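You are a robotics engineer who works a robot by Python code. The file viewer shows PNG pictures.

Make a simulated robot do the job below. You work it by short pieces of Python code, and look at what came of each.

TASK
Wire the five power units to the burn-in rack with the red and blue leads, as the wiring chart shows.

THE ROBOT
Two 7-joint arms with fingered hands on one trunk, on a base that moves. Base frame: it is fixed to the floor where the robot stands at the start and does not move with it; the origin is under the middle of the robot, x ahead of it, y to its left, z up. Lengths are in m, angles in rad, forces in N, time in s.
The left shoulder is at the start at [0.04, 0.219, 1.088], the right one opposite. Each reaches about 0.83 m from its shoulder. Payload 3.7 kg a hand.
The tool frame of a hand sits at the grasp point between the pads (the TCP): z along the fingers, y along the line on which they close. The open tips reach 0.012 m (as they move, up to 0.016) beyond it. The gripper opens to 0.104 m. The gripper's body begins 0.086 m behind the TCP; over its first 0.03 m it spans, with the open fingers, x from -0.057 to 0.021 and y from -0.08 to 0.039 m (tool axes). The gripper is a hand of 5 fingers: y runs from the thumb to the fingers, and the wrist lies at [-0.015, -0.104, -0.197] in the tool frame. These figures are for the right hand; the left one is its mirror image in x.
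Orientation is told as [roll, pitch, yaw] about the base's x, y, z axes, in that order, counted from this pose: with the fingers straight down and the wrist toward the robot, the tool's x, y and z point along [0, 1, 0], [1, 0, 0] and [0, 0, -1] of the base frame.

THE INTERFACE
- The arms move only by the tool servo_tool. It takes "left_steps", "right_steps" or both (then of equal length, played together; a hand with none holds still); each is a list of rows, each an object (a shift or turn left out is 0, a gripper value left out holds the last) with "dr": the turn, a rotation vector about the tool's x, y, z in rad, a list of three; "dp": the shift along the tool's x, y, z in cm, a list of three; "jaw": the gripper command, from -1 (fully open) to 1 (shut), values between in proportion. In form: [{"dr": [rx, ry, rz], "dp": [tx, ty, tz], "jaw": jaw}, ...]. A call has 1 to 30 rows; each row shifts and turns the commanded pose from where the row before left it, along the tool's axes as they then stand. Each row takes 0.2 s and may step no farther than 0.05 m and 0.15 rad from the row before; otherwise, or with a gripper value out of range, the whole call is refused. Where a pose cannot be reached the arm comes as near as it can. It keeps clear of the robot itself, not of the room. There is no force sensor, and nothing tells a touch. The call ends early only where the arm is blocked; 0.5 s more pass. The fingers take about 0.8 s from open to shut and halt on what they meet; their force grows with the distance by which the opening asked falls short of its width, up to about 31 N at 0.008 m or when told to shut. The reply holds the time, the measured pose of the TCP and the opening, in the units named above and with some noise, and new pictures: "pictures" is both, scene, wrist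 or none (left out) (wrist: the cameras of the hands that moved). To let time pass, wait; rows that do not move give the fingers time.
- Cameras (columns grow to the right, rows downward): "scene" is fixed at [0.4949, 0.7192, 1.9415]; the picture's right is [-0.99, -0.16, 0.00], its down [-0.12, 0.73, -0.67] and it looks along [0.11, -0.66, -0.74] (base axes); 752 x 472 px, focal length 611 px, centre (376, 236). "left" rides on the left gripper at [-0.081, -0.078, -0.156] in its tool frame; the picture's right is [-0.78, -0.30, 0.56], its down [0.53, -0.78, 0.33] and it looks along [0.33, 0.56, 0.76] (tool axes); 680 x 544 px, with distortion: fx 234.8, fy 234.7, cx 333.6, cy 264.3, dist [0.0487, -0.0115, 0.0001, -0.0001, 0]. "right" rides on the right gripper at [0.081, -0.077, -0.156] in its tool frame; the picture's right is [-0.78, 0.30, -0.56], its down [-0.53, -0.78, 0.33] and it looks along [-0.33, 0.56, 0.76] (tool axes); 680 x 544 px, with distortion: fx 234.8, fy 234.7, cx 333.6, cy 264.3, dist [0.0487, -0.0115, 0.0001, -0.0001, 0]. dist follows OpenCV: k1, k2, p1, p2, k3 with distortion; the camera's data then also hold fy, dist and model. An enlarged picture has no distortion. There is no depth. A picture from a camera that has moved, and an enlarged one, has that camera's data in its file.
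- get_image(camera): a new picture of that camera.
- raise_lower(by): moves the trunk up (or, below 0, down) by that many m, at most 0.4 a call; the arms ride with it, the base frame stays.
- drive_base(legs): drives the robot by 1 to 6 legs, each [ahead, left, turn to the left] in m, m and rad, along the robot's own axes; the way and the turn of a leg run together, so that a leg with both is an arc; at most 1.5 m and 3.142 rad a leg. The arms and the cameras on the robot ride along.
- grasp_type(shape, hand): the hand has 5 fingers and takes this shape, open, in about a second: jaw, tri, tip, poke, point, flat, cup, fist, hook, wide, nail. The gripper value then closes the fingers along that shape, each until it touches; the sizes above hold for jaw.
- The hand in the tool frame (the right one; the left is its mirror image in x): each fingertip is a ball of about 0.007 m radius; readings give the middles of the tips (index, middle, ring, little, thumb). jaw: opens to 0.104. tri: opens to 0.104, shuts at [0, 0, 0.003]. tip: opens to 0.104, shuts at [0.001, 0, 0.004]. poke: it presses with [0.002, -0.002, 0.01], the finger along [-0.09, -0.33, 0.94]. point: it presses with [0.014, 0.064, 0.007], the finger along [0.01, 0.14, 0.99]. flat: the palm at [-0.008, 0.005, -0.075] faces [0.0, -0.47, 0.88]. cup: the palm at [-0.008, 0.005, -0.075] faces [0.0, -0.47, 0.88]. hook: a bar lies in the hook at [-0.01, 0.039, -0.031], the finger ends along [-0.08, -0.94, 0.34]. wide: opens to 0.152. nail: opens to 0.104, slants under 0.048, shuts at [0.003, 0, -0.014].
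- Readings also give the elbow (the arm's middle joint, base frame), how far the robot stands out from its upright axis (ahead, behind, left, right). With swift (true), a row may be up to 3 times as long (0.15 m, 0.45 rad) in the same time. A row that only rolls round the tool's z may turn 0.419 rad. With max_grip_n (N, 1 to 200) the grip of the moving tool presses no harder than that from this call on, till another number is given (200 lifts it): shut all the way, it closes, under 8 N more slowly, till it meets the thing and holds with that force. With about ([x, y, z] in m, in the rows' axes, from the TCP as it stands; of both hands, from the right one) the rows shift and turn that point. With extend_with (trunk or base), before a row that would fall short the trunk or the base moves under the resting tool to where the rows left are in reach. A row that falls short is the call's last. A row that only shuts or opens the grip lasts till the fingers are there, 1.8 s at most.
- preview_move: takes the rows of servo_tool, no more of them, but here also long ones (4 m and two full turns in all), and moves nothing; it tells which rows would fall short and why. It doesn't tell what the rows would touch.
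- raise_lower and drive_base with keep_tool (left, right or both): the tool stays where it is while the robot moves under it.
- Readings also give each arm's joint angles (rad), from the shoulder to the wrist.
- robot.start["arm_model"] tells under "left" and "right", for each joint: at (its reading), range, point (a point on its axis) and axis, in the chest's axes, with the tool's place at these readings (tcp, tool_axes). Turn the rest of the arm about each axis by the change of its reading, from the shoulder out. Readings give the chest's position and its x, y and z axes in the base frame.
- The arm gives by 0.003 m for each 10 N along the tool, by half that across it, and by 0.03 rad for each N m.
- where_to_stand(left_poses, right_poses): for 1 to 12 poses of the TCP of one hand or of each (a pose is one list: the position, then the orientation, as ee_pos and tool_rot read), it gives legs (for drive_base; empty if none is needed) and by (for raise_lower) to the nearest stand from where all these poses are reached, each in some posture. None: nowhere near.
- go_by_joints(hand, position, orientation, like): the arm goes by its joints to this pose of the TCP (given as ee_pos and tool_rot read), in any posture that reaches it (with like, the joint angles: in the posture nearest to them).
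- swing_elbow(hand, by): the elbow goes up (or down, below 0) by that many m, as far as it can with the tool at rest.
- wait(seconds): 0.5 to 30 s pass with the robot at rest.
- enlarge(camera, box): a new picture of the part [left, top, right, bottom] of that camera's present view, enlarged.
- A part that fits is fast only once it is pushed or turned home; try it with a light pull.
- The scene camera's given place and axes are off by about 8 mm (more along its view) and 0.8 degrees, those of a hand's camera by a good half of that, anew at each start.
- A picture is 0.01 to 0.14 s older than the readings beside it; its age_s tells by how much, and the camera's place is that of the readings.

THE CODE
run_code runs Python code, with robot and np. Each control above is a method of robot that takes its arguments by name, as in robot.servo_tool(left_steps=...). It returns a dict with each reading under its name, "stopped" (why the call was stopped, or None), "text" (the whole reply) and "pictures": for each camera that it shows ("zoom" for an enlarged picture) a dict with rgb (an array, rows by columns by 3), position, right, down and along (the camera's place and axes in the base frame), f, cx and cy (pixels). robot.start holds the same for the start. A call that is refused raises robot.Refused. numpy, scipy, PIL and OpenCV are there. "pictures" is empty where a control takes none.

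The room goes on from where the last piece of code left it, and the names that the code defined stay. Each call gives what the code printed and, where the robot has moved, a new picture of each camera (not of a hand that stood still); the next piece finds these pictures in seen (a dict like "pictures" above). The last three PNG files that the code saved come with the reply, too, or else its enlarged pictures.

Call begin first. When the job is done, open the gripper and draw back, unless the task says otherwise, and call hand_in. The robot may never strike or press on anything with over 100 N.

Request:
begin()

```text
The code runs in /workdir/runs/start0.
time_s: 0.0
left_ee_pos: [0.4256, 0.011, 1.2323]
left_tool_rot: [0.001, 0.002, 0.002]
left_finger_gap: 0.1038
left_shape: jaw
left_fingertips: [[-0.0067, 0.0576, 0.0025], [0.0109, 0.0588, 0.0045], [0.0277, 0.0603, -0.0005], [0.0433, 0.0567, -0.0196], [-0.0005, -0.059, 0.0026]]
left_joint angles: [2.175, 0.225, -1.159, 1.449, 1.475, -1.965, 1.197]
left_elbow: [0.293, 0.2721, 1.2732]
right_ee_pos: [0.3124, -0.3346, 1.2303]
right_tool_rot: [-0.001, 0.0, 0.001]
right_finger_gap: 0.1036
right_shape: jaw
right_fingertips: [[0.0062, 0.0586, 0.0033], [-0.0112, 0.0585, 0.0035], [-0.0283, 0.0586, 0.0007], [-0.0432, 0.0571, -0.0185], [0.0002, -0.0594, 0.0025]]
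right_joint angles: [0.297, 2.138, 0.565, 1.845, -1.021, 1.564, -2.613]
right_elbow: [0.0034, -0.4819, 1.2643]
trunk travel left (down, up): [-0.325, 0.146]
robot x, y, heading: [0.0054, 0.0011, 0.0]
stands out: [0.502, 0.387, 0.343, 0.561]
chest position: [0.0006, -0.0013, 1.0882]
chest axes: [[1.0, 0.0, -0.0005], [0.0, 1.0, 0.0015], [0.0005, -0.0015, 1.0]]
at 0 s; pictures: scene, right, left
```

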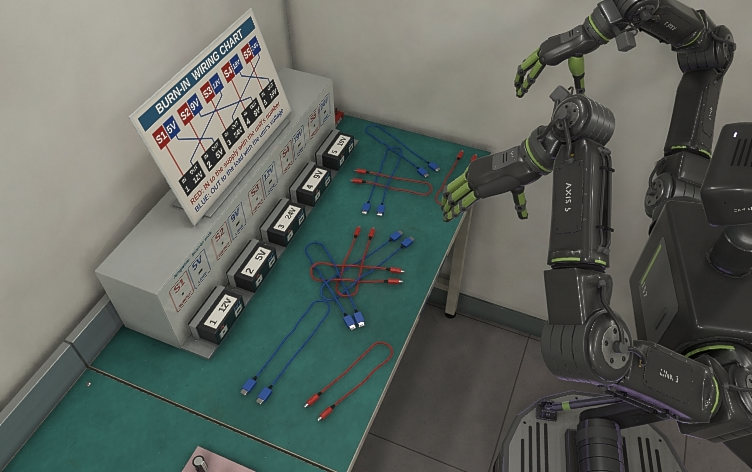

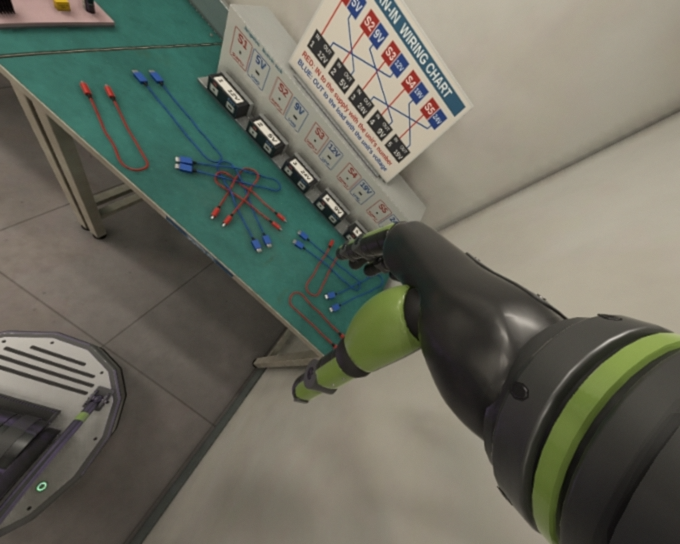

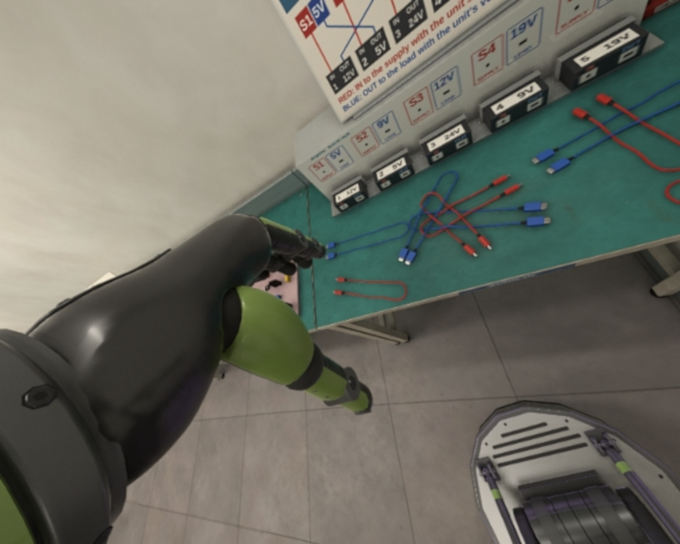

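```python
import numpy as np, json
from PIL import Image
print(robot.start.keys())
print(robot.start['arm_model'])
for k,v in robot.start['pictures'].items():
    print(k,{a:(b if a!='rgb' else b.shape) for a,b in v.items()})
r=robot.enlarge(camera='scene',box=[120,0,300,230]); Image.fromarray(r['pictures']['zoom']['rgb']).save('a.png')
print({a:(b if a!='rgb' else b.shape) for a,b in r['pictures']['zoom'].items()})
r=robot.enlarge(camera='scene',box=[150,200,310,360]); Image.fromarray(r['pictures']['zoom']['rgb']).save('b.png')
r=robot.enlarge(camera='scene',box=[230,90,390,250]); Image.fromarray(r['pictures']['zoom']['rgb']).save('c.png')
```

```text
dict_keys(['stopped', 'text', 'time_s', 'left_ee_pos', 'left_tool_rot', 'left_finger_gap', 'left_shape', 'left_fingertips', 'left_joint angles', 'left_elbow', 'right_ee_pos', 'right_tool_rot', 'right_finger_gap', 'right_shape', 'right_fingertips', 'right_joint angles', 'right_elbow', 'trunk travel left (down, up)', 'robot x, y, heading', 'stands out', 'chest position', 'chest axes', 'pictures', 'arm_model'])
{'left': {'at': [2.17416, 0.2248, -1.1582, 1.4481, 1.4748, -1.96454, 1.19799], 'range': [[-1.15192, 2.96706], [-0.40143, 2.56563], [-2.56563, 2.56563], [0.03491, 2.51327], [-2.86234, 2.86234], [-2.00713, 2.00713], [-3.00197, 3.00197]], 'point': [[0.0394, 0.1523, 0.0004], [0.0394, 0.2208, 0.0003], [0.1158, 0.2421, 0.0529], [0.2928, 0.2739, 0.1847], [0.3125, 0.2001, 0.2425], [0.3203, 0.0292, 0.3444], [0.3534, 0.0291, 0.3005]], 'axis': [[0.0, -1.0, 0.0015], [-0.5678, 0.0013, 0.8232], [-0.8025, -0.2237, -0.5532], [0.5937, -0.392, -0.7027], [-0.039, 0.8583, -0.5117], [-0.7432, -0.3672, -0.5593], [-0.6019, 0.0018, 0.7986]], 'slides': [False, False, False, False, False, False, False], 'tcp': [0.4248, 0.0137, 0.1472], 'tool_axes':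 [[-0.0015, 1.0, -0.0034], [1.0, 0.0015, 0.0001], [0.0001, -0.0034, -1.0]]}, 'right': {'at': [0.29653, 2.13838, 0.56496, 1.84481, -1.02067, 1.56416, -2.61311], 'range': [[-1.15192, 2.96706], [-0.40143, 2.56563], [-2.56563, 2.56563], [0.03491, 2.51327], [-2.86234, 2.86234], [-2.00713, 2.00713], [-3.00197, 3.00197]], 'point': [[0.0394, -0.1489, 0.0008], [0.0394, -0.2175, 0.0009], [0.0245, -0.2976, 0.05], [0.003, -0.4789, 0.178], [0.0686, -0.4462, 0.2397], [0.2065, -0.3454, 0.342], [0.2397, -0.3455, 0.2981]], 'axis': [[0.0, -1.0, 0.0015], [-0.9562, -0.0004, -0.2927], [-0.1573, -0.8424, 0.5153], [-0.7204, 0.4548, 0.5236], [0.6928, 0.5061, 0.5137], [-0.4033, 0.8625, -0.3057], [0.6024, -0.0012, -0.7982]], 'slides': [False, False, False, False, False, False, False], 'tcp': [0.3111, -0.3307, 0.1448], 'tool_axes': [[-0.001, 1.0, -0.0023], [1.0, 0.001, 0.0007], [0.0007, -0.0023, -1.0]]}}
scene {'position': array([0.4949, 0.7192, 1.9415]), 'right': array([-0.9873, -0.159 ,  0.    ]), 'down': array([-0.1182,  0.7338, -0.669 ]), 'along': array([ 0.1064, -0.6605, -0.7433]), 'f': 611.3, 'cx': 376.0, 'cy': 236.0, 'age_s': 0.095, 'rgb': (472, 752, 3)}
right {'position': array([ 0.2348, -0.2524,  1.3866]), 'right': array([ 0.2972, -0.7763,  0.5559]), 'down': array([-0.7769, -0.5351, -0.3318]), 'along': array([ 0.5551, -0.3333, -0.7621]), 'f': 234.8, 'cx': 333.6, 'cy': 264.3, 'fy': 234.7, 'dist': array([ 0.0487, -0.0115,  0.0001, -0.0001,  0.    ]), 'model': 'radial', 'age_s': 0.035, 'rgb': (544, 680, 3)}
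left {'position': array([ 0.3478, -0.0709,  1.3875]), 'right': array([-0.2964, -0.7772, -0.5551]), 'down': array([-0.7777,  0.5338, -0.3321]), 'along': array([ 0.5544,  0.3331, -0.7627]), 'f': 234.8, 'cx': 333.6, 'cy': 264.3, 'fy': 234.7, 'dist': array([ 0.0487, -0.0115,  0.0001, -0.0001,  0.    ]), 'model': 'radial', 'age_s': 0.039, 'rgb': (544, 680, 3)}
{'position': array([0.4949, 0.7192, 1.9415]), 'right': array([-0.9873, -0.159 ,  0.    ]), 'down': array([-0.1182,  0.7338, -0.669 ]), 'along': array([ 0.1064, -0.6605, -0.7433]), 'f': 1254.6, 'cx': 716.7, 'cy': 484.3, 'age_s': 0.095, 'rgb': (472, 752, 3)}
at 0 s; pictures: a.png, b.png, c.png
```

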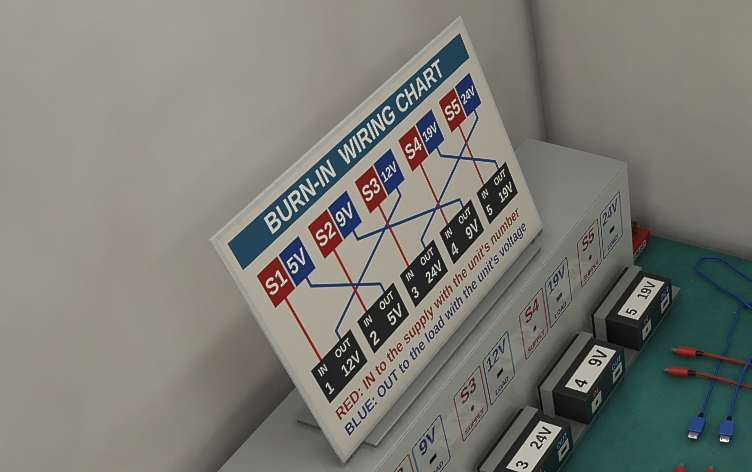

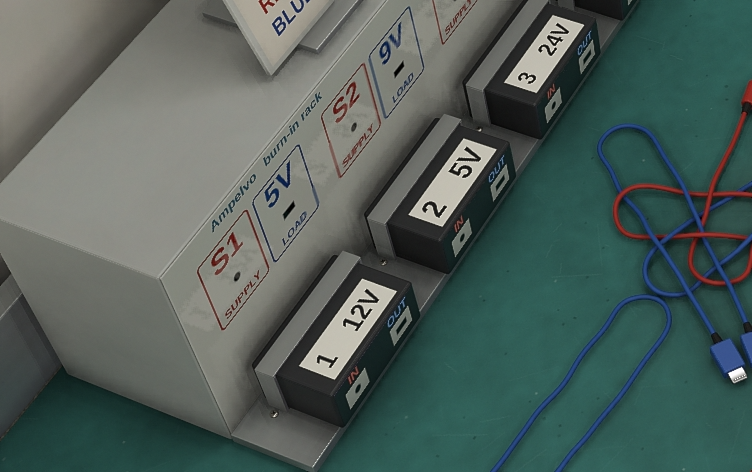

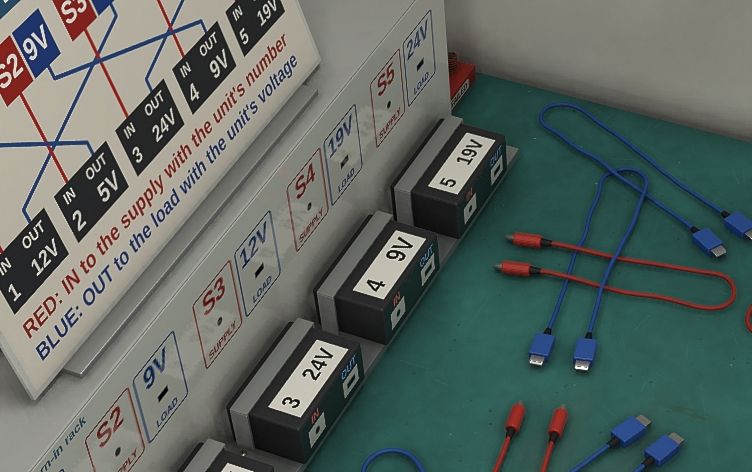

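```python
def zoom(cam,box,name):
    r=robot.enlarge(camera=cam,box=box); p=r['pictures']['zoom']; Image.fromarray(p['rgb']).save(name); return p
z1=zoom('scene',[295,215,425,340],'a.png')
z2=zoom('scene',[230,330,410,435],'b.png')
z3=zoom('scene',[340,115,490,225],'c.png')
```

```text
at 0 s; pictures: a.png, b.png, c.png
```

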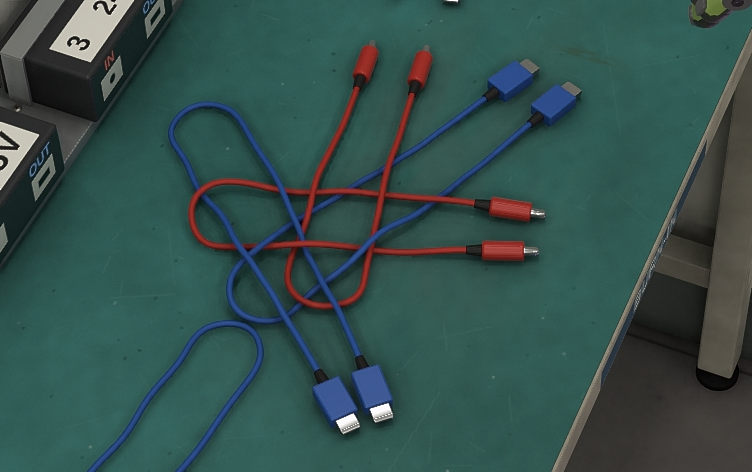

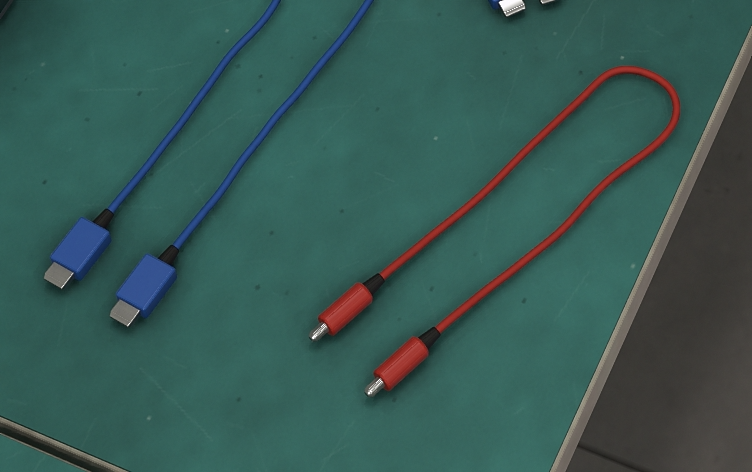

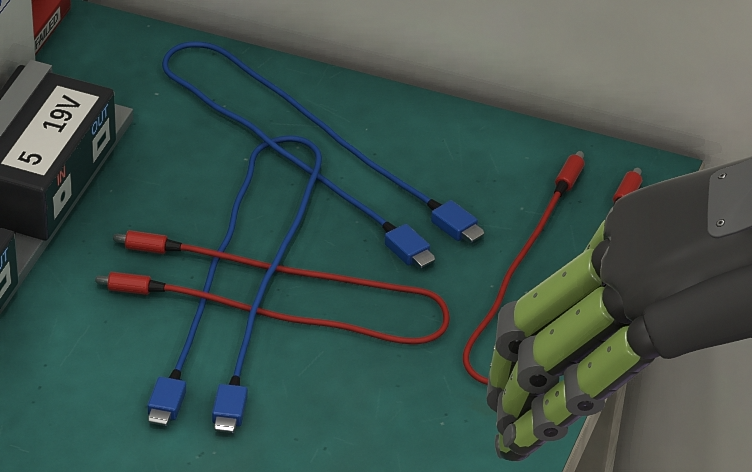

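```python
z4=zoom('scene',[335,300,380,338],'a.png')
z5=zoom('scene',[195,285,255,345],'b.png')
z6=zoom('left',[480,0,680,160],'c.png')
```

```text
at 0 s; pictures: a.png, b.png, c.png
```

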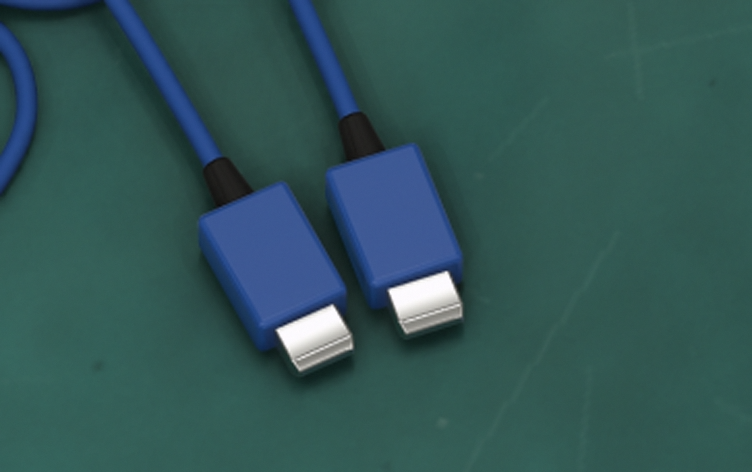

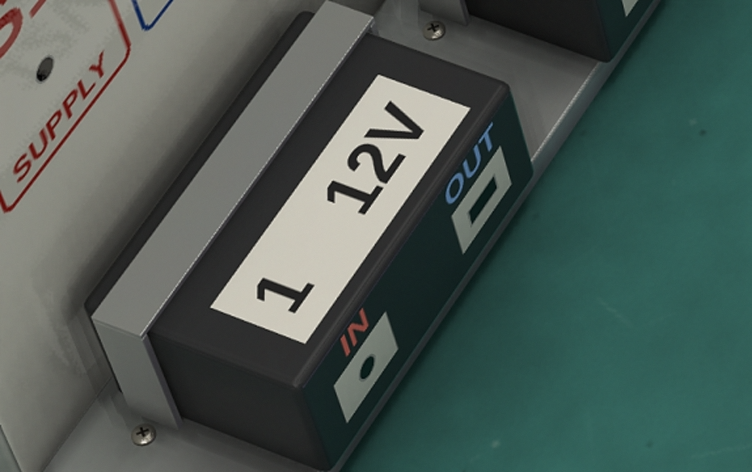

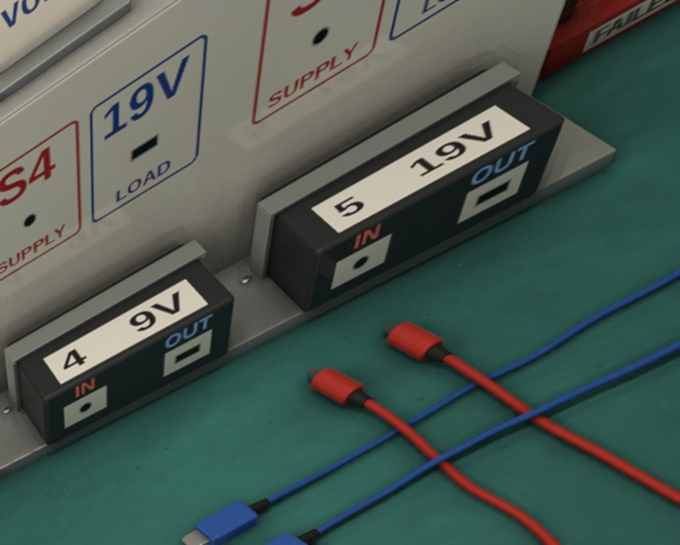

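```python
import time, cv2
from scipy.spatial.transform import Rotation as Rot
from scipy.optimize import least_squares
np.set_printoptions(precision=4,suppress=True,linewidth=150)
def camR(p): 
    M=np.array([p['right'],p['down'],p['along']]).T
    U,S,Vt=np.linalg.svd(M); return U@Vt
def ray(p,u,v):
    fy=p.get('fy',p['f'])
    if 'dist' in p and p['dist'] is not None:
        K=np.array([[p['f'],0,p['cx']],[0,fy,p['cy']],[0,0,1.]])
        xy=cv2.undistortPointsIter(np.array([[[u,v]]],float),K,np.array(p['dist']),None,None,(3,50,1e-10))[0,0]
    else: xy=np.array([(u-p['cx'])/p['f'],(v-p['cy'])/fy])
    d=camR(p)@np.array([xy[0],xy[1],1.]); return np.array(p['position']),d/np.linalg.norm(d)
def proj(p,X):
    X=np.atleast_2d(X); c=(X-p['position'])@camR(p); x=c[:,0]/c[:,2]; y=c[:,1]/c[:,2]
    if 'dist' in p and p['dist'] is not None:
        k1,k2,p1,p2,k3=p['dist']; r2=x*x+y*y; s=1+k1*r2+k2*r2**2+k3*r2**3
        x,y=x*s+2*p1*x*y+p2*(r2+2*x*x), y*s+p1*(r2+2*y*y)+2*p2*x*y
    return np.stack([x*p['f']+p['cx'],y*p.get('fy',p['f'])+p['cy']],1)
def tri(obs):
    A=np.zeros((3,3));b=np.zeros(3);rs=[]
    for p,u,v in obs:
        o,d=ray(p,u,v);M=np.eye(3)-np.outer(d,d);A+=M;b+=M@o;rs.append((o,M))
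    X=np.linalg.solve(A,b); return X,[round(float(np.linalg.norm(M@(X-o))),4) for o,M in rs]
def onz(p,u,v,z):
    o,d=ray(p,u,v); return o+d*(z-o[2])/d[2]
zs=zoom('scene',[230,90,390,250],'c.png')
for n,a,b in [('IN5',(470,206),(361,262)),('OUT5',(496,168),(492,197)),('S5',(389,104),(320,36)),('L19',(344,161),(145,147)),('S4',(309,205),(30,220)),('IN4',(398,312),(86,407)),('OUT4',(428,269),(187,354)),('red',(524,240),(414,340)),('red2',(515,269),(335,386)),('corner',(519,148),(615,149))]:
    print(n,tri([(zs,*a),(z6,*b)]))
```

```text
IN5 (array([ 0.7914, -0.5342,  0.8235]), [0.0039, 0.0039])
OUT5 (array([ 0.7786, -0.5968,  0.8186]), [0.0046, 0.0046])
S5 (array([ 0.8656, -0.5487,  0.9244]), [0.002, 0.002])
L19 (array([ 0.8861, -0.4638,  0.9247]), [0.002, 0.002])
S4 (array([ 0.9004, -0.3996,  0.9263]), [0.0026, 0.0026])
IN4 (array([ 0.8259, -0.3839,  0.8252]), [0.0033, 0.0033])
OUT4 (array([ 0.8117, -0.4429,  0.8247]), [0.0033, 0.0033])
red (array([ 0.7397, -0.5299,  0.7927]), [0.0034, 0.0034])
red2 (array([ 0.7398, -0.4838,  0.7983]), [0.003, 0.003])
corner (array([ 0.7674, -0.6541,  0.8009]), [0.0027, 0.0027])
at 0 s; pictures: c.png
```

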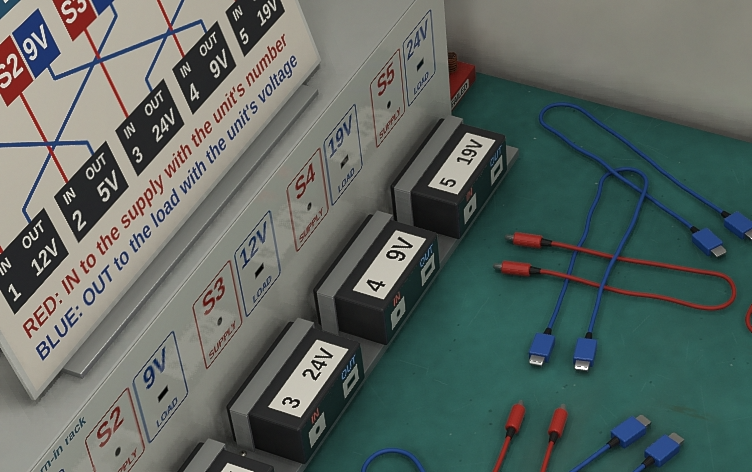

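```python
def ortho(p,z,x0,x1,y0,y1,res,grid=0.1):
    xs=np.arange(x1,x0,-res); ys=np.arange(y1,y0,-res)
    Xg,Yg=np.meshgrid(xs,ys,indexing='ij')
    P=np.stack([Xg.ravel(),Yg.ravel(),np.full(Xg.size,z)],1)
    uv=proj(p,P).astype(np.float32)
    im=cv2.remap(p['rgb'],uv[:,0].reshape(Xg.shape),uv[:,1].reshape(Xg.shape),cv2.INTER_CUBIC)
    if grid:
        for x in np.arange(np.ceil(x0/grid)*grid,x1,grid):
            r=int(round((x1-x)/res)); cv2.line(im,(0,r),(12,r),(255,255,0),1); cv2.putText(im,'%.2f'%x,(14,r+4),0,0.4,(255,255,0),1)
            for y in np.arange(np.ceil(y0/grid)*grid,y1,grid):
                c=int(round((y1-y)/res)); cv2.circle(im,(c,r),1,(255,255,0),-1)
        for y in np.arange(np.ceil(y0/grid)*grid,y1,grid):
            c=int(round((y1-y)/res)); cv2.putText(im,'%.2f'%y,(c-15,12),0,0.4,(255,255,0),1)
    return im
zz=zoom('scene',[150,90,520,470],'tmp.png')
Image.fromarray(ortho(zz,0.79,0.3,1.1,-0.95,0.5,0.0012)).save('a.png')
import os; os.remove('tmp.png')
```

```text
at 0 s; pictures: a.png
```

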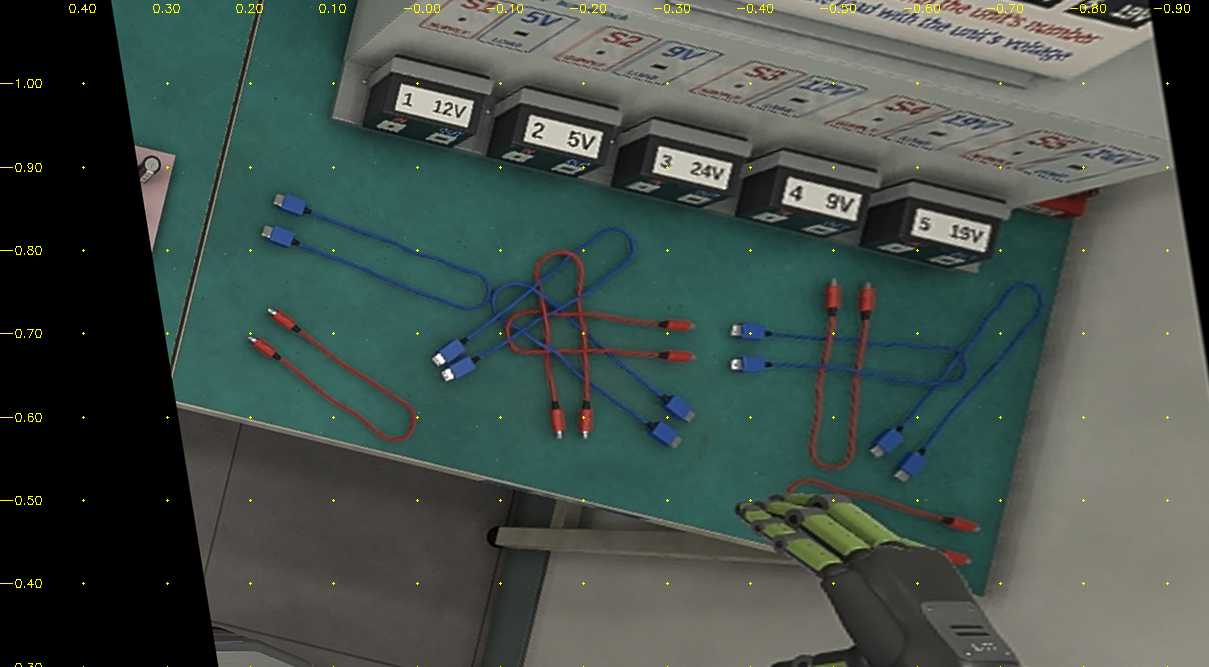

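```python
S0=robot.start['pictures']['scene']; L0=robot.start['pictures']['left']; R0=robot.start['pictures']['right']
ang=np.radians(-13.3); U=np.array([np.cos(ang),np.sin(ang),0]); V=np.array([-np.sin(ang),np.cos(ang),0]); Z=np.array([0,0,1.])
def uvz(X): return np.array([X@U,X@V,X[2]])
for n,(a,b),z in [('wall floor',(430,303),0),('wall floor2',(540,340),0),('tablecorner',(489,153),.79),('tableback',(340,115),.79),('tablefront',(350,468),.79),('leg',(450,314),0.0)]:
    print(n,uvz(onz(S0,a,b,z)))
for n,(a,b) in [('wall floor',(150,520)),('wall floor',(250,390))]: print(n,uvz(onz(R0,a,b,0)))
for n,a,b in [('rack top front left',(163,293),(297,165)),('chart bl',(194,225),(341,122)),('rack bottom left',(207,358),(333,216))]:
    X,e=tri([(S0,*a),(L0,*b)]); print(n,uvz(X),e)
for n,a,b in [('chart bl',(194,225),(291,63)),('chart br',(290,113),(388,176)),('chart tr',(251,8),(473,107)),('rack tfr',(332,78),(425,213))]:
    X,e=tri([(S0,*a),(R0,*b)]); print(n,uvz(X),e)
for sh in ['tri','tip','nail']:
    r=robot.grasp_type(shape=sh,hand='left'); print(sh,r['left_finger_gap'],r['left_fingertips'])
    for j in [0,0.4,0.6,0.75]:
        r=robot.servo_tool(left_steps=[{'jaw':j}],pictures='none'); print('  ',j,r['left_finger_gap'],r['left_fingertips'])
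    zoom('scene',[425,150,555,235],sh+'.png')
print(r['text'])
```

```text
wall floor [ 0.6555 -0.5575  0.    ]
wall floor2 [ 0.2238 -0.5542  0.    ]
tablecorner [ 0.5336 -0.5667  0.79  ]
tableback [ 1.0063 -0.5657  0.79  ]
tablefront [0.5322 0.4196 0.79  ]
leg [ 0.5678 -0.5379  0.    ]
wall floor [-0.068  -0.5662  0.    ]
wall floor [ 0.4339 -0.5892  0.    ]
rack top front left [0.959  0.3225 1.0035] [0.0011, 0.0011]
chart bl [0.998  0.1558 1.0089] [0.0014, 0.0014]
rack bottom left [0.898  0.3313 0.8092] [0.0047, 0.0047]
chart bl [1.0046 0.1488 0.996 ] [0.0039, 0.0039]
chart br [ 0.9927 -0.2604  1.0112] [0.0, 0.0]
chart tr [ 1.0722 -0.2781  1.2563] [0.0071, 0.0071]
rack tfr [ 0.9444 -0.407   1.0444] [0.0076, 0.0076]
tri 0.102 [[-0.0079, 0.0576, 0.0035], [0.0095, 0.0586, 0.0038], [0.0244, -0.0083, -0.05], [0.0364, -0.0098, -0.0561], [-0.0005, -0.059, 0.0026]]
   0 0.0515 [[-0.009, 0.0332, 0.0038], [0.0074, 0.0329, 0.0038], [0.0247, -0.0073, -0.0554], [0.0371, -0.008, -0.0618], [0.0008, -0.0344, 0.0037]]
   0.4 0.0313 [[-0.0085, 0.023, 0.0045], [0.0098, 0.022, 0.0045], [0.0247, -0.0073, -0.0554], [0.0361, -0.0082, -0.0633], [0.0005, -0.0229, 0.003]]
   0.6 0.0181 [[-0.0091, 0.0162, 0.004], [0.0088, 0.0171, 0.0034], [0.025, -0.007, -0.0561], [0.0361, -0.0082, -0.0633], [0.0003, -0.0173, 0.0024]]
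   0.75 0.0128 [[-0.0079, 0.0082, 0.0018], [0.0088, 0.0072, 0.0016], [0.0245, -0.0067, -0.058], [0.0366, -0.0079, -0.0631], [-0.0011, -0.0021, -0.0007]]
tip 0.1014 [[-0.0002, 0.0557, 0.0036], [0.0088, -0.005, -0.0429], [0.0244, -0.0073, -0.0551], [0.0364, -0.0084, -0.062], [0.0, -0.0588, 0.0021]]
   0 0.0497 [[0.0008, 0.0329, 0.0043], [0.0089, -0.0041, -0.0478], [0.0253, -0.0066, -0.0561], [0.0364, -0.0084, -0.062], [0.0003, -0.0342, 0.003]]
   0.4 0.029 [[0.0002, 0.0223, 0.0037], [0.0089, -0.0041, -0.0478], [0.0246, -0.0073, -0.0547], [0.0369, -0.0083, -0.0617], [0.0008, -0.0237, 0.0029]]
   0.6 0.0198 [[-0.0013, 0.0179, 0.004], [0.0089, -0.0041, -0.0478], [0.0262, -0.0074, -0.055], [0.0359, -0.0083, -0.0614], [0.0001, -0.018, 0.0025]]
   0.75 0.0107 [[-0.0007, 0.0129, 0.0036], [0.0089, -0.0041, -0.0478], [0.0246, -0.0072, -0.0542], [0.0364, -0.0078, -0.0614], [0.0006, -0.0141, 0.0026]]
nail 0.1021 [[-0.0001, 0.0583, 0.002], [0.0089, -0.0041, -0.0478], [0.0252, -0.0064, -0.0555], [0.0364, -0.0078, -0.0614], [0.0004, -0.0595, 0.0021]]
   0 0.0525 [[-0.0006, 0.0315, -0.0097], [0.009, -0.0036, -0.0476], [0.0252, -0.0064, -0.0555], [0.0375, -0.0084, -0.0617], [-0.0005, -0.0311, -0.0117]]
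   0.4 0.0305 [[-0.0022, 0.0222, -0.0146], [0.0098, -0.0046, -0.0474], [0.0261, -0.0067, -0.0541], [0.0359, -0.0085, -0.0616], [-0.0016, -0.0221, -0.0148]]
   0.6 0.0211 [[-0.0031, 0.0171, -0.0141], [0.0098, -0.0046, -0.0474], [0.0261, -0.0067, -0.0541], [0.0359, -0.0085, -0.0616], [-0.003, -0.0184, -0.0163]]
   0.75 0.0127 [[-0.0032, 0.0129, -0.0137], [0.0098, -0.0046, -0.0474], [0.0261, -0.0067, -0.0541], [0.0374, -0.0073, -0.061], [-0.0027, -0.0136, -0.0149]]
time_s: 18.6
left_ee_pos: [0.4266, 0.0106, 1.2334]
left_tool_rot: [0.001, 0.002, 0.002]
left_finger_gap: 0.0127
left_shape: nail
left_fingertips: [[-0.0032, 0.0129, -0.0137], [0.0098, -0.0046, -0.0474], [0.0261, -0.0067, -0.0541], [0.0374, -0.0073, -0.061], [-0.0027, -0.0136, -0.0149]]
left_joint angles: [2.175, 0.227, -1.157, 1.449, 1.477, -1.967, 1.196]
left_elbow: [0.295, 0.2714, 1.2707]
right_ee_pos: [0.3121, -0.3344, 1.2301]
right_tool_rot: [0.001, 0.0, 0.001]
right_finger_gap: 0.1036
right_shape: jaw
right_fingertips: [[0.0062, 0.0586, 0.0033], [-0.0112, 0.0585, 0.0035], [-0.0283, 0.0586, 0.0007], [-0.0432, 0.0571, -0.0185], [0.0002, -0.0594, 0.0025]]
right_joint angles: [0.297, 2.138, 0.565, 1.847, -1.019, 1.564, -2.613]
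right_elbow: [0.0034, -0.4819, 1.2643]
left joints allow a turn about the tool's z of: [2.094, -1.222]
trunk travel left (down, up): [-0.325, 0.146]
robot x, y, heading: [0.0054, 0.0011, 0.0]
stands out: [0.483, 0.387, 0.344, 0.561]
chest position: [0.0005, -0.0013, 1.0882]
chest axes: [[1.0, 0.0, -0.0005], [0.0, 1.0, 0.0015], [0.0005, -0.0015, 1.0]]
at 19 s; pictures: scene, left, tri.png, tip.png, nail.png
```

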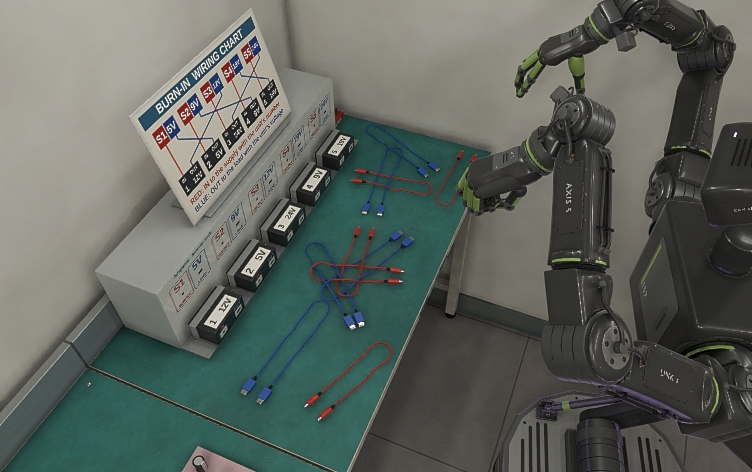

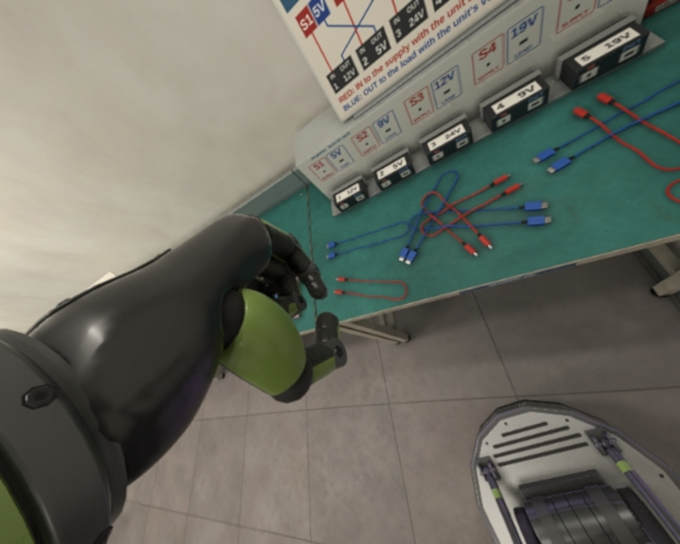

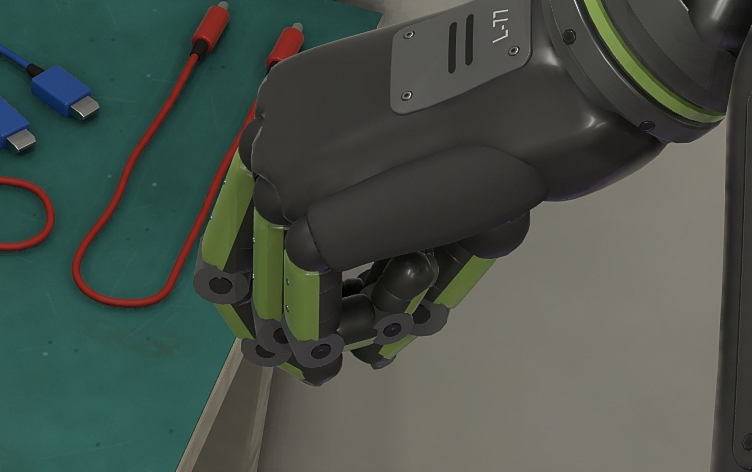

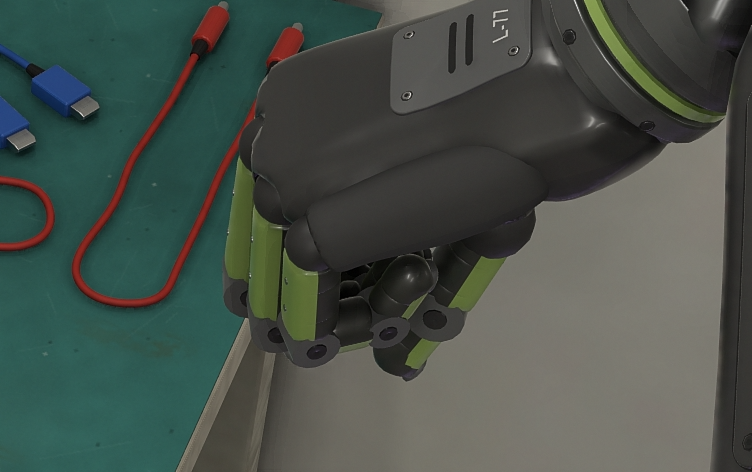

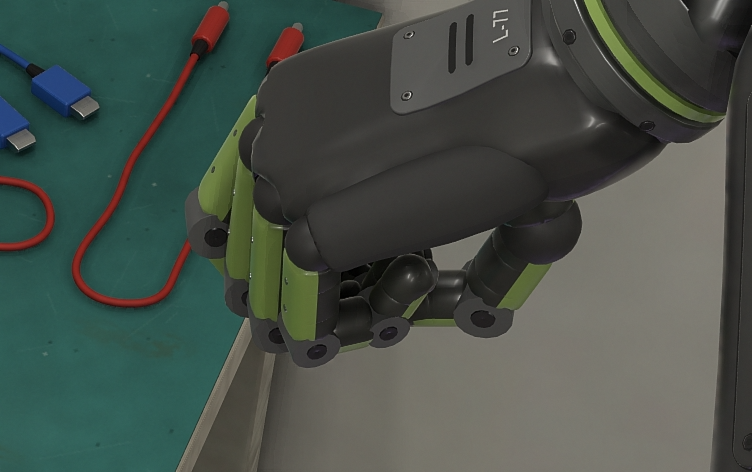

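```python
AM=robot.start['arm_model']
B0=np.array([[0,1,0],[1,0,0],[0,0,-1.]]).T
def rpy2R(rpy): return Rot.from_euler('xyz',rpy).as_matrix()@B0
def R2rpy(R): return Rot.from_matrix(R@B0.T).as_euler('xyz')
def rv(v): return Rot.from_rotvec(v).as_matrix()
def rod(a,t):
    K=np.array([[0,-a[2],a[1]],[a[2],0,-a[0]],[-a[1],a[0],0]]); return np.eye(3)+np.sin(t)*K+(1-np.cos(t))*K@K
for h in AM:
    m=AM[h]; m['ax']=np.array(m['axis'])/np.linalg.norm(m['axis'],axis=1)[:,None]; m['pt']=np.array(m['point']); m['rg']=np.array(m['range'])
    u_,s_,v_=np.linalg.svd(np.array(m['tool_axes']).T); m['R']=u_@v_
def fk(h,q):
    m=AM[h];R=np.eye(3);t=np.zeros(3);pts=[];axs=[]
    for i in range(7):
        pts.append(R@m['pt'][i]+t); axs.append(R@m['ax'][i])
        Ri=rod(m['ax'][i],q[i]-m['at'][i]); ti=m['pt'][i]-Ri@m['pt'][i]
        t=R@ti+t;R=R@Ri
    return R@np.array(m['tcp'])+t,R@m['R'],np.array(pts),np.array(axs)
def ik(h,p,R,q0,it=80):
    q=np.array(q0,float);lo,hi=AM[h]['rg'][:,0]+0.03,AM[h]['rg'][:,1]-0.03
    for k in range(it):
        pp,RR,pts,axs=fk(h,q); e=np.r_[p-pp,0.3*Rot.from_matrix(R@RR.T).as_rotvec()]
        if np.linalg.norm(e)<2e-4: break
        J=np.vstack([np.cross(axs,pp-pts).T,0.3*axs.T])
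        for _ in range(3):
            dq=J.T@np.linalg.solve(J@J.T+1e-3*np.eye(6),e)
            bad=((q<=lo+1e-6)&(dq<0))|((q>=hi-1e-6)&(dq>0))
            if not bad.any(): break
            J[:,bad]=0
        dq*=min(1,0.4/np.abs(dq).max()) if np.abs(dq).max()>0 else 0
        q=np.clip(q+dq,lo,hi)
    return q,np.linalg.norm(e)
st=r
for h in ['left','right']:
    p,R,pts,_=fk(h,st[h+'_joint angles']); C=np.array(st['chest axes']).T
    print(C@p+st['chest position'],st[h+'_ee_pos'],R2rpy(C@R),C@pts[3]+st['chest position'])
zoom('left',[230,200,430,400],'a.png')
r=robot.grasp_type(shape='tip',hand='left'); r=robot.servo_tool(left_steps=[{'jaw':0.65}],pictures='none'); zoom('left',[230,180,430,380],'b.png')
r=robot.grasp_type(shape='tri',hand='left'); r=robot.servo_tool(left_steps=[{'jaw':0.6}],pictures='none'); zoom('left',[230,180,430,380],'c.png')
```

```text
[0.4247 0.0133 1.2357] [0.4266, 0.0106, 1.2334] [-0.0006  0.0017  0.0007] [0.2931 0.273  1.2733]
[ 0.3113 -0.3316  1.2319] [0.3121, -0.3344, 1.2301] [-0.0007  0.001   0.0031] [ 0.0035 -0.4805  1.2654]
at 25 s; pictures: scene, left, a.png, b.png, c.png
```

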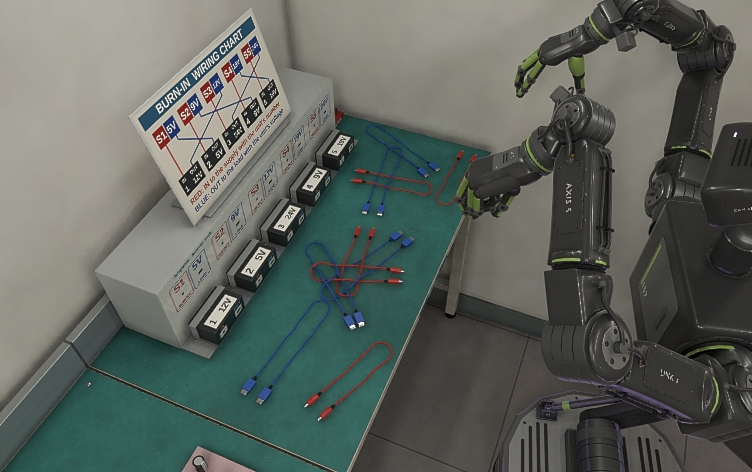

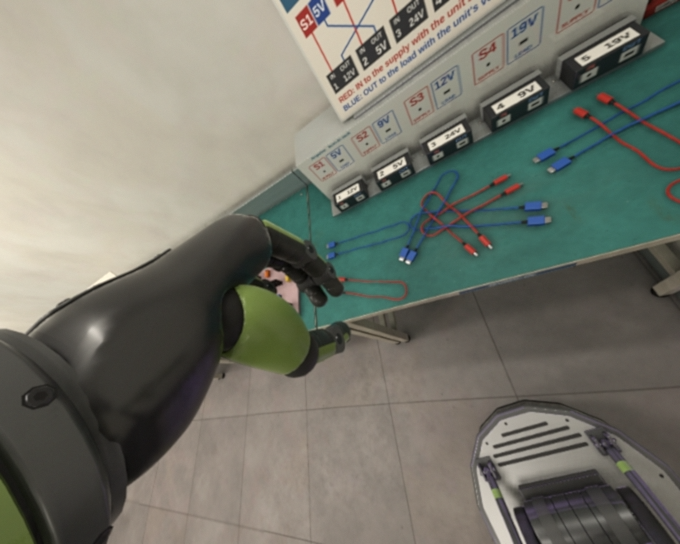

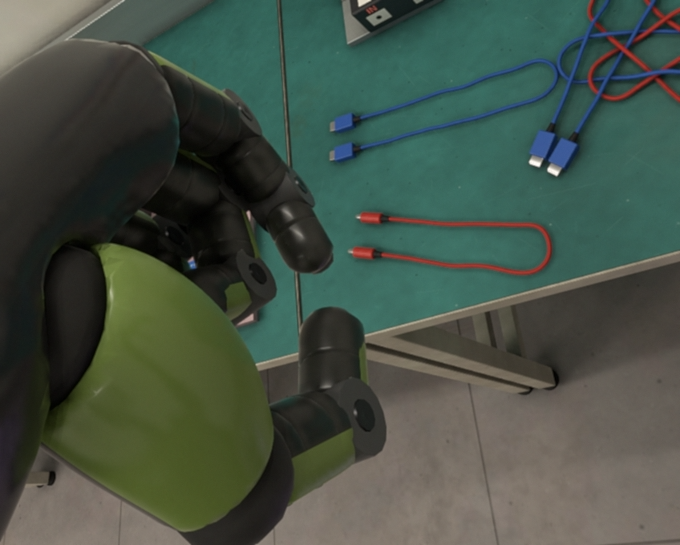

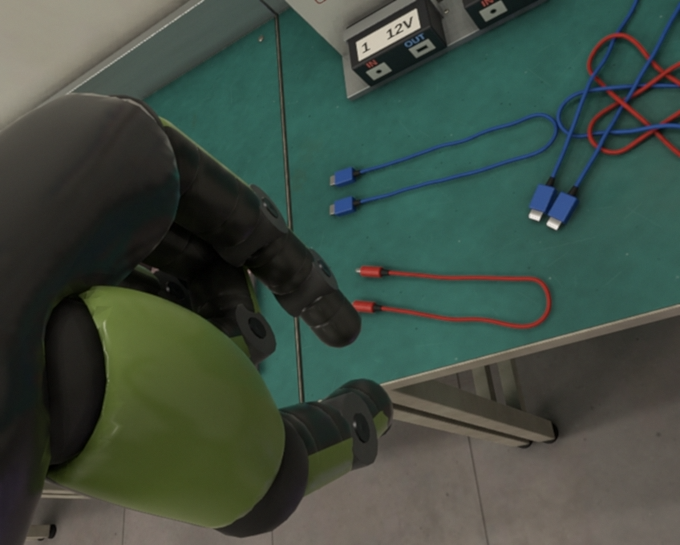

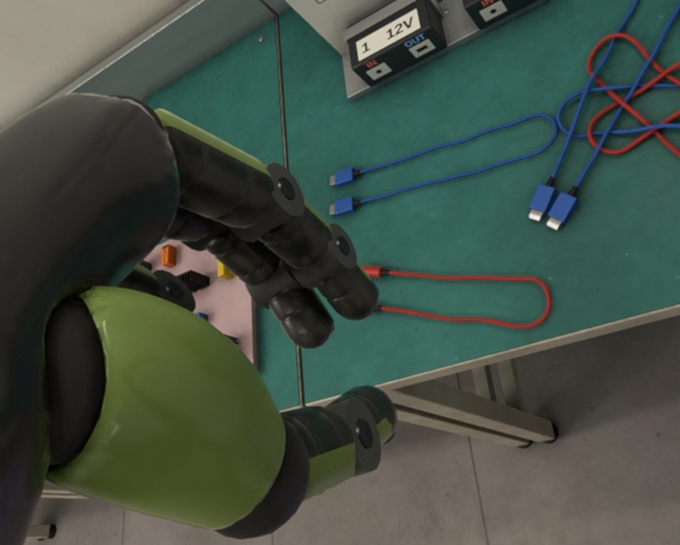

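```python
t0=time.time()
for i in range(4):
    r=robot.get_image(camera='left'); p=r['pictures']['left']; print(p['position'],p['along'],r.get('left_ee_pos'),r.get('left_tool_rot'),r.get('time_s'))
print(r.keys(), time.time()-t0)
for i in range(4):
    r=robot.wait(seconds=0.5); print(r['left_ee_pos'],r['left_tool_rot'],r['robot x, y, heading'],r['time_s'])
print(time.time()-t0)
tgt=0.12*U+0.15*V; print(tgt)
r=robot.drive_base(legs=[[tgt[0]-0.005,tgt[1],0],[0,0,ang]]); print(r['text'])
```

```text
[ 0.3475 -0.07    1.3881] [ 0.5538  0.3357 -0.7619] None None None
[ 0.3475 -0.07    1.3881] [ 0.5538  0.3357 -0.7619] None None None
[ 0.3475 -0.07    1.3881] [ 0.5538  0.3357 -0.7619] None None None
[ 0.3475 -0.07    1.3881] [ 0.5538  0.3357 -0.7619] None None None
dict_keys(['stopped', 'text', 'taken', 'pictures']) 4.556607723236084
[0.4266, 0.0106, 1.2334] [0.001, 0.002, 0.002] [0.0054, 0.0011, 0.0] 25.3
[0.4266, 0.0106, 1.2334] [0.001, 0.002, 0.002] [0.0054, 0.0011, 0.0] 25.8
[0.4266, 0.0106, 1.2334] [0.001, 0.002, 0.002] [0.0054, 0.0011, 0.0] 26.3
[0.4266, 0.0106, 1.2334] [0.001, 0.002, 0.002] [0.0054, 0.0011, 0.0] 26.8
6.078917026519775
[0.1513 0.1184 0.    ]
time_s: 29.1
left_ee_pos: [0.5616, 0.0311, 1.235]
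left_tool_rot: [0.003, 0.001, -0.228]
left_finger_gap: 0.0209
left_shape: tri
left_fingertips: [[-0.01, 0.0173, 0.0045], [0.0097, 0.0175, 0.0038], [0.0254, -0.0072, -0.0551], [0.0358, -0.0081, -0.061], [-0.0008, -0.0183, 0.0024]]
left_joint angles: [2.176, 0.227, -1.157, 1.449, 1.477, -1.969, 1.196]
left_elbow: [0.4933, 0.3163, 1.2736]
right_ee_pos: [0.3715, -0.2793, 1.2297]
right_tool_rot: [0.003, 0.001, -0.23]
right_finger_gap: 0.1035
right_shape: jaw
right_fingertips: [[0.0062, 0.0586, 0.0033], [-0.0112, 0.0585, 0.0035], [-0.0283, 0.0586, 0.0007], [-0.0432, 0.0571, -0.0185], [0.0002, -0.0594, 0.0025]]
right_joint angles: [0.297, 2.138, 0.565, 1.847, -1.019, 1.564, -2.611]
right_elbow: [0.0378, -0.3524, 1.2648]
trunk travel left (down, up): [-0.325, 0.146]
robot x, y, heading: [0.1452, 0.1221, -0.233]
stands out: [0.48, 0.388, 0.343, 0.562]
chest position: [0.1445, 0.1155, 1.0884]
chest axes: [[0.9734, -0.2293, 0.0004], [0.2293, 0.9733, 0.0024], [-0.0009, -0.0023, 1.0]]
at 29 s; pictures: scene, right, left
```

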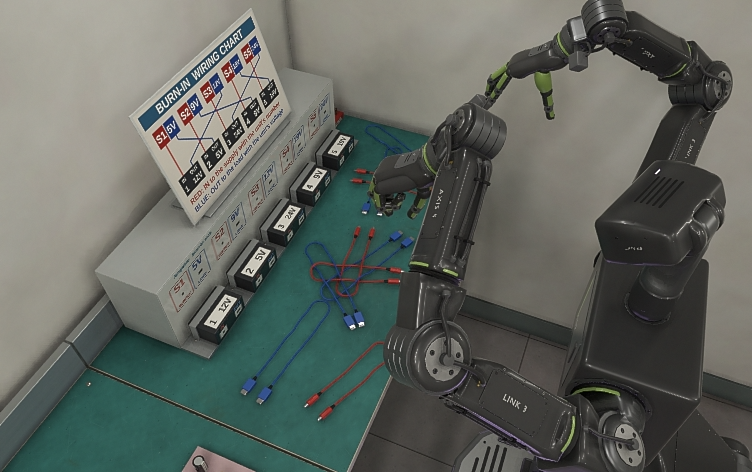

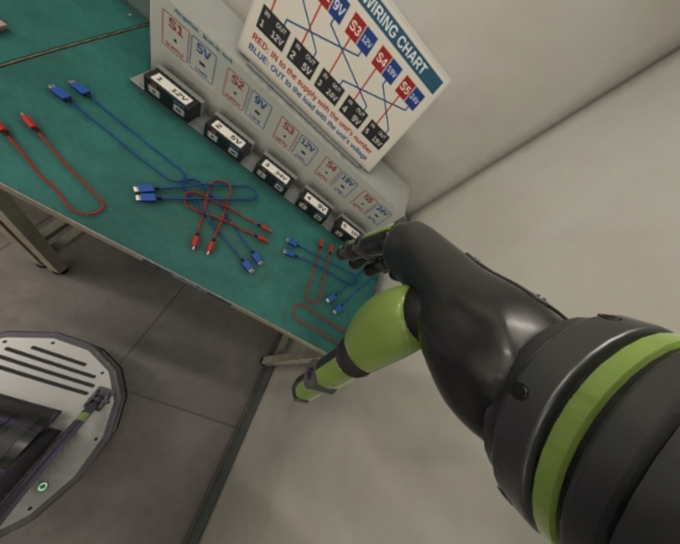

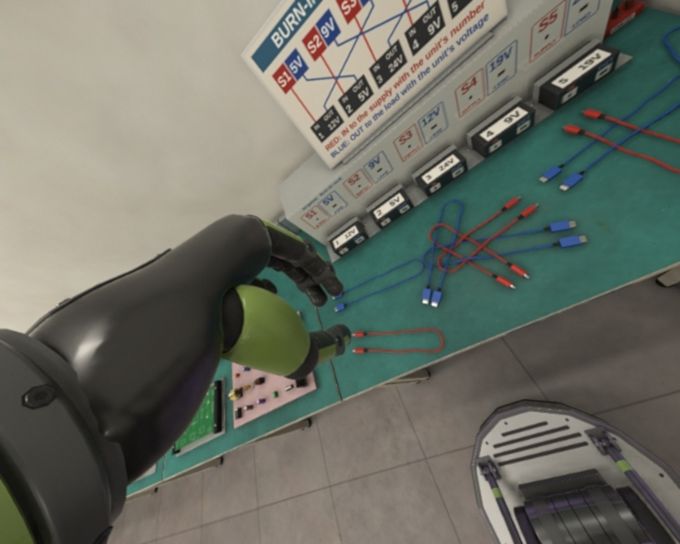

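```python
W=np.array([U,V,Z]).T   # rack axes -> base
def B(u,v,z): return W@np.array([u,v,z])
def Rg(h,phi,th,roll=0):
    phi,th=np.radians(phi),np.radians(th)
    d=np.cos(phi)*U+np.sin(phi)*V
    f=np.cos(th)*d+np.sin(th)*Z; z=np.sin(th)*d-np.cos(th)*Z
    x=f if h=='right' else -f
    return rv(d*np.radians(roll))@np.array([x,np.cross(z,x),z]).T
ST={}
def upd(r):
    for k,v in r.items():
        if k not in('pictures',): ST[k]=v
    if r.get('stopped'): print('STOPPED:',r['stopped'])
    return r
upd(r)
def pose(h): return np.array(ST[h+'_ee_pos']),rpy2R(ST[h+'_tool_rot'])
def chest():
    u_,s_,v_=np.linalg.svd(np.array(ST['chest axes']).T); return np.array(ST['chest position']),u_@v_
def ikb(h,p,R,q0,ch=None):
    c,C=ch or chest(); return ik(h,C.T@(p-c),C.T@R,q0)
def arm(h,q,ch=None):
    c,C=ch or chest(); p,R,pts,_=fk(h,q); return (C@pts.T).T+c
def margin(h,q): rg=AM[h]['rg']; return min((q-rg[:,0]).min(),(rg[:,1]-q).min())
rng=np.random.default_rng(0)
def sols(h,p,R,n=40,ch=None):
    out=[];rg=AM[h]['rg']
    for i in range(n):
        q,e=ikb(h,p,R,rg[:,0]+(rg[:,1]-rg[:,0])*rng.uniform(.1,.9,7),ch)
        if e<1e-3: out.append(q)
    return out
ch=(B(0.28,0.1,1.15),W)
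for nm,h,p,R in [('ins unit','right',B(.875,-.1,.825),Rg('right',0,30)),('ins rack','right',B(.945,-.1,.925),Rg('right',0,30)),('pick90','right',B(.7,-.1,.8),Rg('right',90,30)),('pick180','right',B(.65,-.1,.8),Rg('right',180,30)),('pick-60','right',B(.65,-.2,.8),Rg('right',-60,30))]:
    ss=sols(h,p,R,30,ch); ss.sort(key=lambda q:-margin(h,q)); print(nm,len(ss))
    for q in ss[:8]: print('  ',np.round(q,2),round(margin(h,q),2),np.round(uvz(arm(h,q,ch)[3]),2))
```

```text
ins unit 13
   [ 0.54 -0.12 -0.26  1.42 -0.73 -1.65  1.85] 0.29 [ 0.5  -0.08  0.89]
   [ 0.53 -0.15 -0.22  1.42 -0.76 -1.63  1.83] 0.26 [ 0.5  -0.07  0.89]
   [ 0.53 -0.17 -0.2   1.42 -0.79 -1.62  1.81] 0.23 [ 0.49 -0.06  0.89]
   [ 0.75  0.24 -0.8   1.42 -0.15 -1.85  2.26] 0.16 [ 0.54 -0.18  0.93]
   [ 0.51 -0.3  -0.03  1.42  2.2   1.51 -1.43] 0.1 [ 0.49 -0.02  0.9 ]
   [ 0.51 -0.32 -0.01  1.42  2.17  1.49 -1.44] 0.08 [ 0.48 -0.02  0.9 ]
   [ 0.51 -0.33  0.01  1.42  2.16  1.48 -1.45] 0.07 [ 0.48 -0.01  0.9 ]
   [ 0.66  0.15 -0.62  1.42  2.8   1.81 -1.02] 0.06 [ 0.53 -0.15  0.91]
ins rack 21
   [ 1.58  0.31 -1.82  1.16 -2.24  1.6  -0.47] 0.41 [ 0.63 -0.2   1.15]
   [ 1.52  0.32 -1.71  1.16 -2.33  1.64 -0.51] 0.36 [ 0.63 -0.2   1.13]
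   [ 1.46  0.32 -1.59  1.16  0.71 -1.69  2.58] 0.32 [ 0.62 -0.2   1.12]
   [ 1.72  0.26 -2.09  1.16  1.13 -1.47  2.75] 0.25 [ 0.63 -0.18  1.19]
   [ 0.89 -0.16 -0.19  1.16 -0.7  -1.7   1.77] 0.25 [ 0.57 -0.07  0.97]
   [ 1.34  0.31 -1.36  1.16  0.51 -1.76  2.48] 0.24 [ 0.62 -0.2   1.08]
   [ 0.94  0.   -0.46  1.16 -0.42 -1.79  1.93] 0.22 [ 0.59 -0.11  0.98]
   [ 1.85  0.16 -2.36  1.16  1.36 -1.31  2.81] 0.2 [ 0.63 -0.15  1.22]
pick90 23
   [ 1.32  1.22 -1.98  2.07  0.38 -0.4   1.77] 0.45 [ 0.44 -0.41  1.11]
   [ 0.29  1.13 -0.74  2.07  0.78 -0.65  1.06] 0.45 [ 0.38 -0.4   1.01]
   [ 0.13  1.03 -0.52  2.07  0.83 -0.74  0.92] 0.45 [ 0.36 -0.39  0.98]
   [-0.02  0.78 -0.21  2.07 -2.29  0.96 -2.48] 0.45 [ 0.33 -0.34  0.92]
   [ 1.23  1.23 -1.88  2.07  0.43 -0.41  1.7 ] 0.44 [ 0.43 -0.41  1.11]
   [ 0.81  1.24 -1.38  2.07  0.62 -0.49  1.4 ] 0.44 [ 0.41 -0.41  1.07]
   [ 0.25  1.11 -0.69  2.07  0.79 -0.66  1.03] 0.44 [ 0.37 -0.4   1.01]
   [ 0.16  1.05 -0.56  2.07  0.82 -0.72  0.94] 0.44 [ 0.36 -0.39  0.99]
pick180 16
   [ 1.19  0.86 -1.61  1.42 -0.93  1.31  2.09] 0.69 [ 0.53 -0.34  1.07]
   [ 1.26  0.85 -1.71  1.42  2.27 -1.28 -1.08] 0.6 [ 0.53 -0.34  1.08]
   [ 0.92  0.82 -1.18  1.42  1.98 -1.48 -0.95] 0.52 [ 0.51 -0.34  1.02]
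   [ 1.38  0.83 -1.91  1.42  2.39 -1.21 -1.15] 0.48 [ 0.54 -0.34  1.1 ]
   [ 0.83  0.79 -1.02  1.42  1.89 -1.56 -0.92] 0.45 [ 0.5  -0.33  1.  ]
   [ 0.73  0.74 -0.84  1.42  1.78 -1.65 -0.9 ] 0.35 [ 0.49 -0.32  0.98]
   [ 0.6   0.62 -0.57  1.42  1.61 -1.82 -0.88] 0.19 [ 0.48 -0.29  0.94]
   [ 0.56  0.56 -0.45  1.42  1.52 -1.89 -0.88] 0.11 [ 0.48 -0.28  0.93]
pick-60 7
   [ 1.38  0.64 -1.95  1.78 -1.75  1.93  0.88] 0.08 [ 0.58 -0.29  1.09]
   [ 1.37  0.64 -1.94  1.78  1.39 -1.94 -2.26] 0.07 [ 0.58 -0.29  1.09]
   [ 1.35  0.65 -1.91  1.78 -1.77  1.96  0.88] 0.05 [ 0.58 -0.29  1.09]
   [ 1.76  0.38 -2.52  1.78 -1.41  1.48  0.89] 0.05 [ 0.62 -0.22  1.19]
   [ 1.34  0.65 -1.9   1.78  1.36 -1.96 -2.27] 0.04 [ 0.58 -0.29  1.09]
   [ 1.34  0.65 -1.89  1.78  1.36 -1.97 -2.27] 0.04 [ 0.57 -0.29  1.08]
   [ 1.33  0.65 -1.88  1.78 -1.79  1.98  0.87] 0.03 [ 0.57 -0.3   1.08]
at 29 s; pictures: none, as the robot has not moved
```

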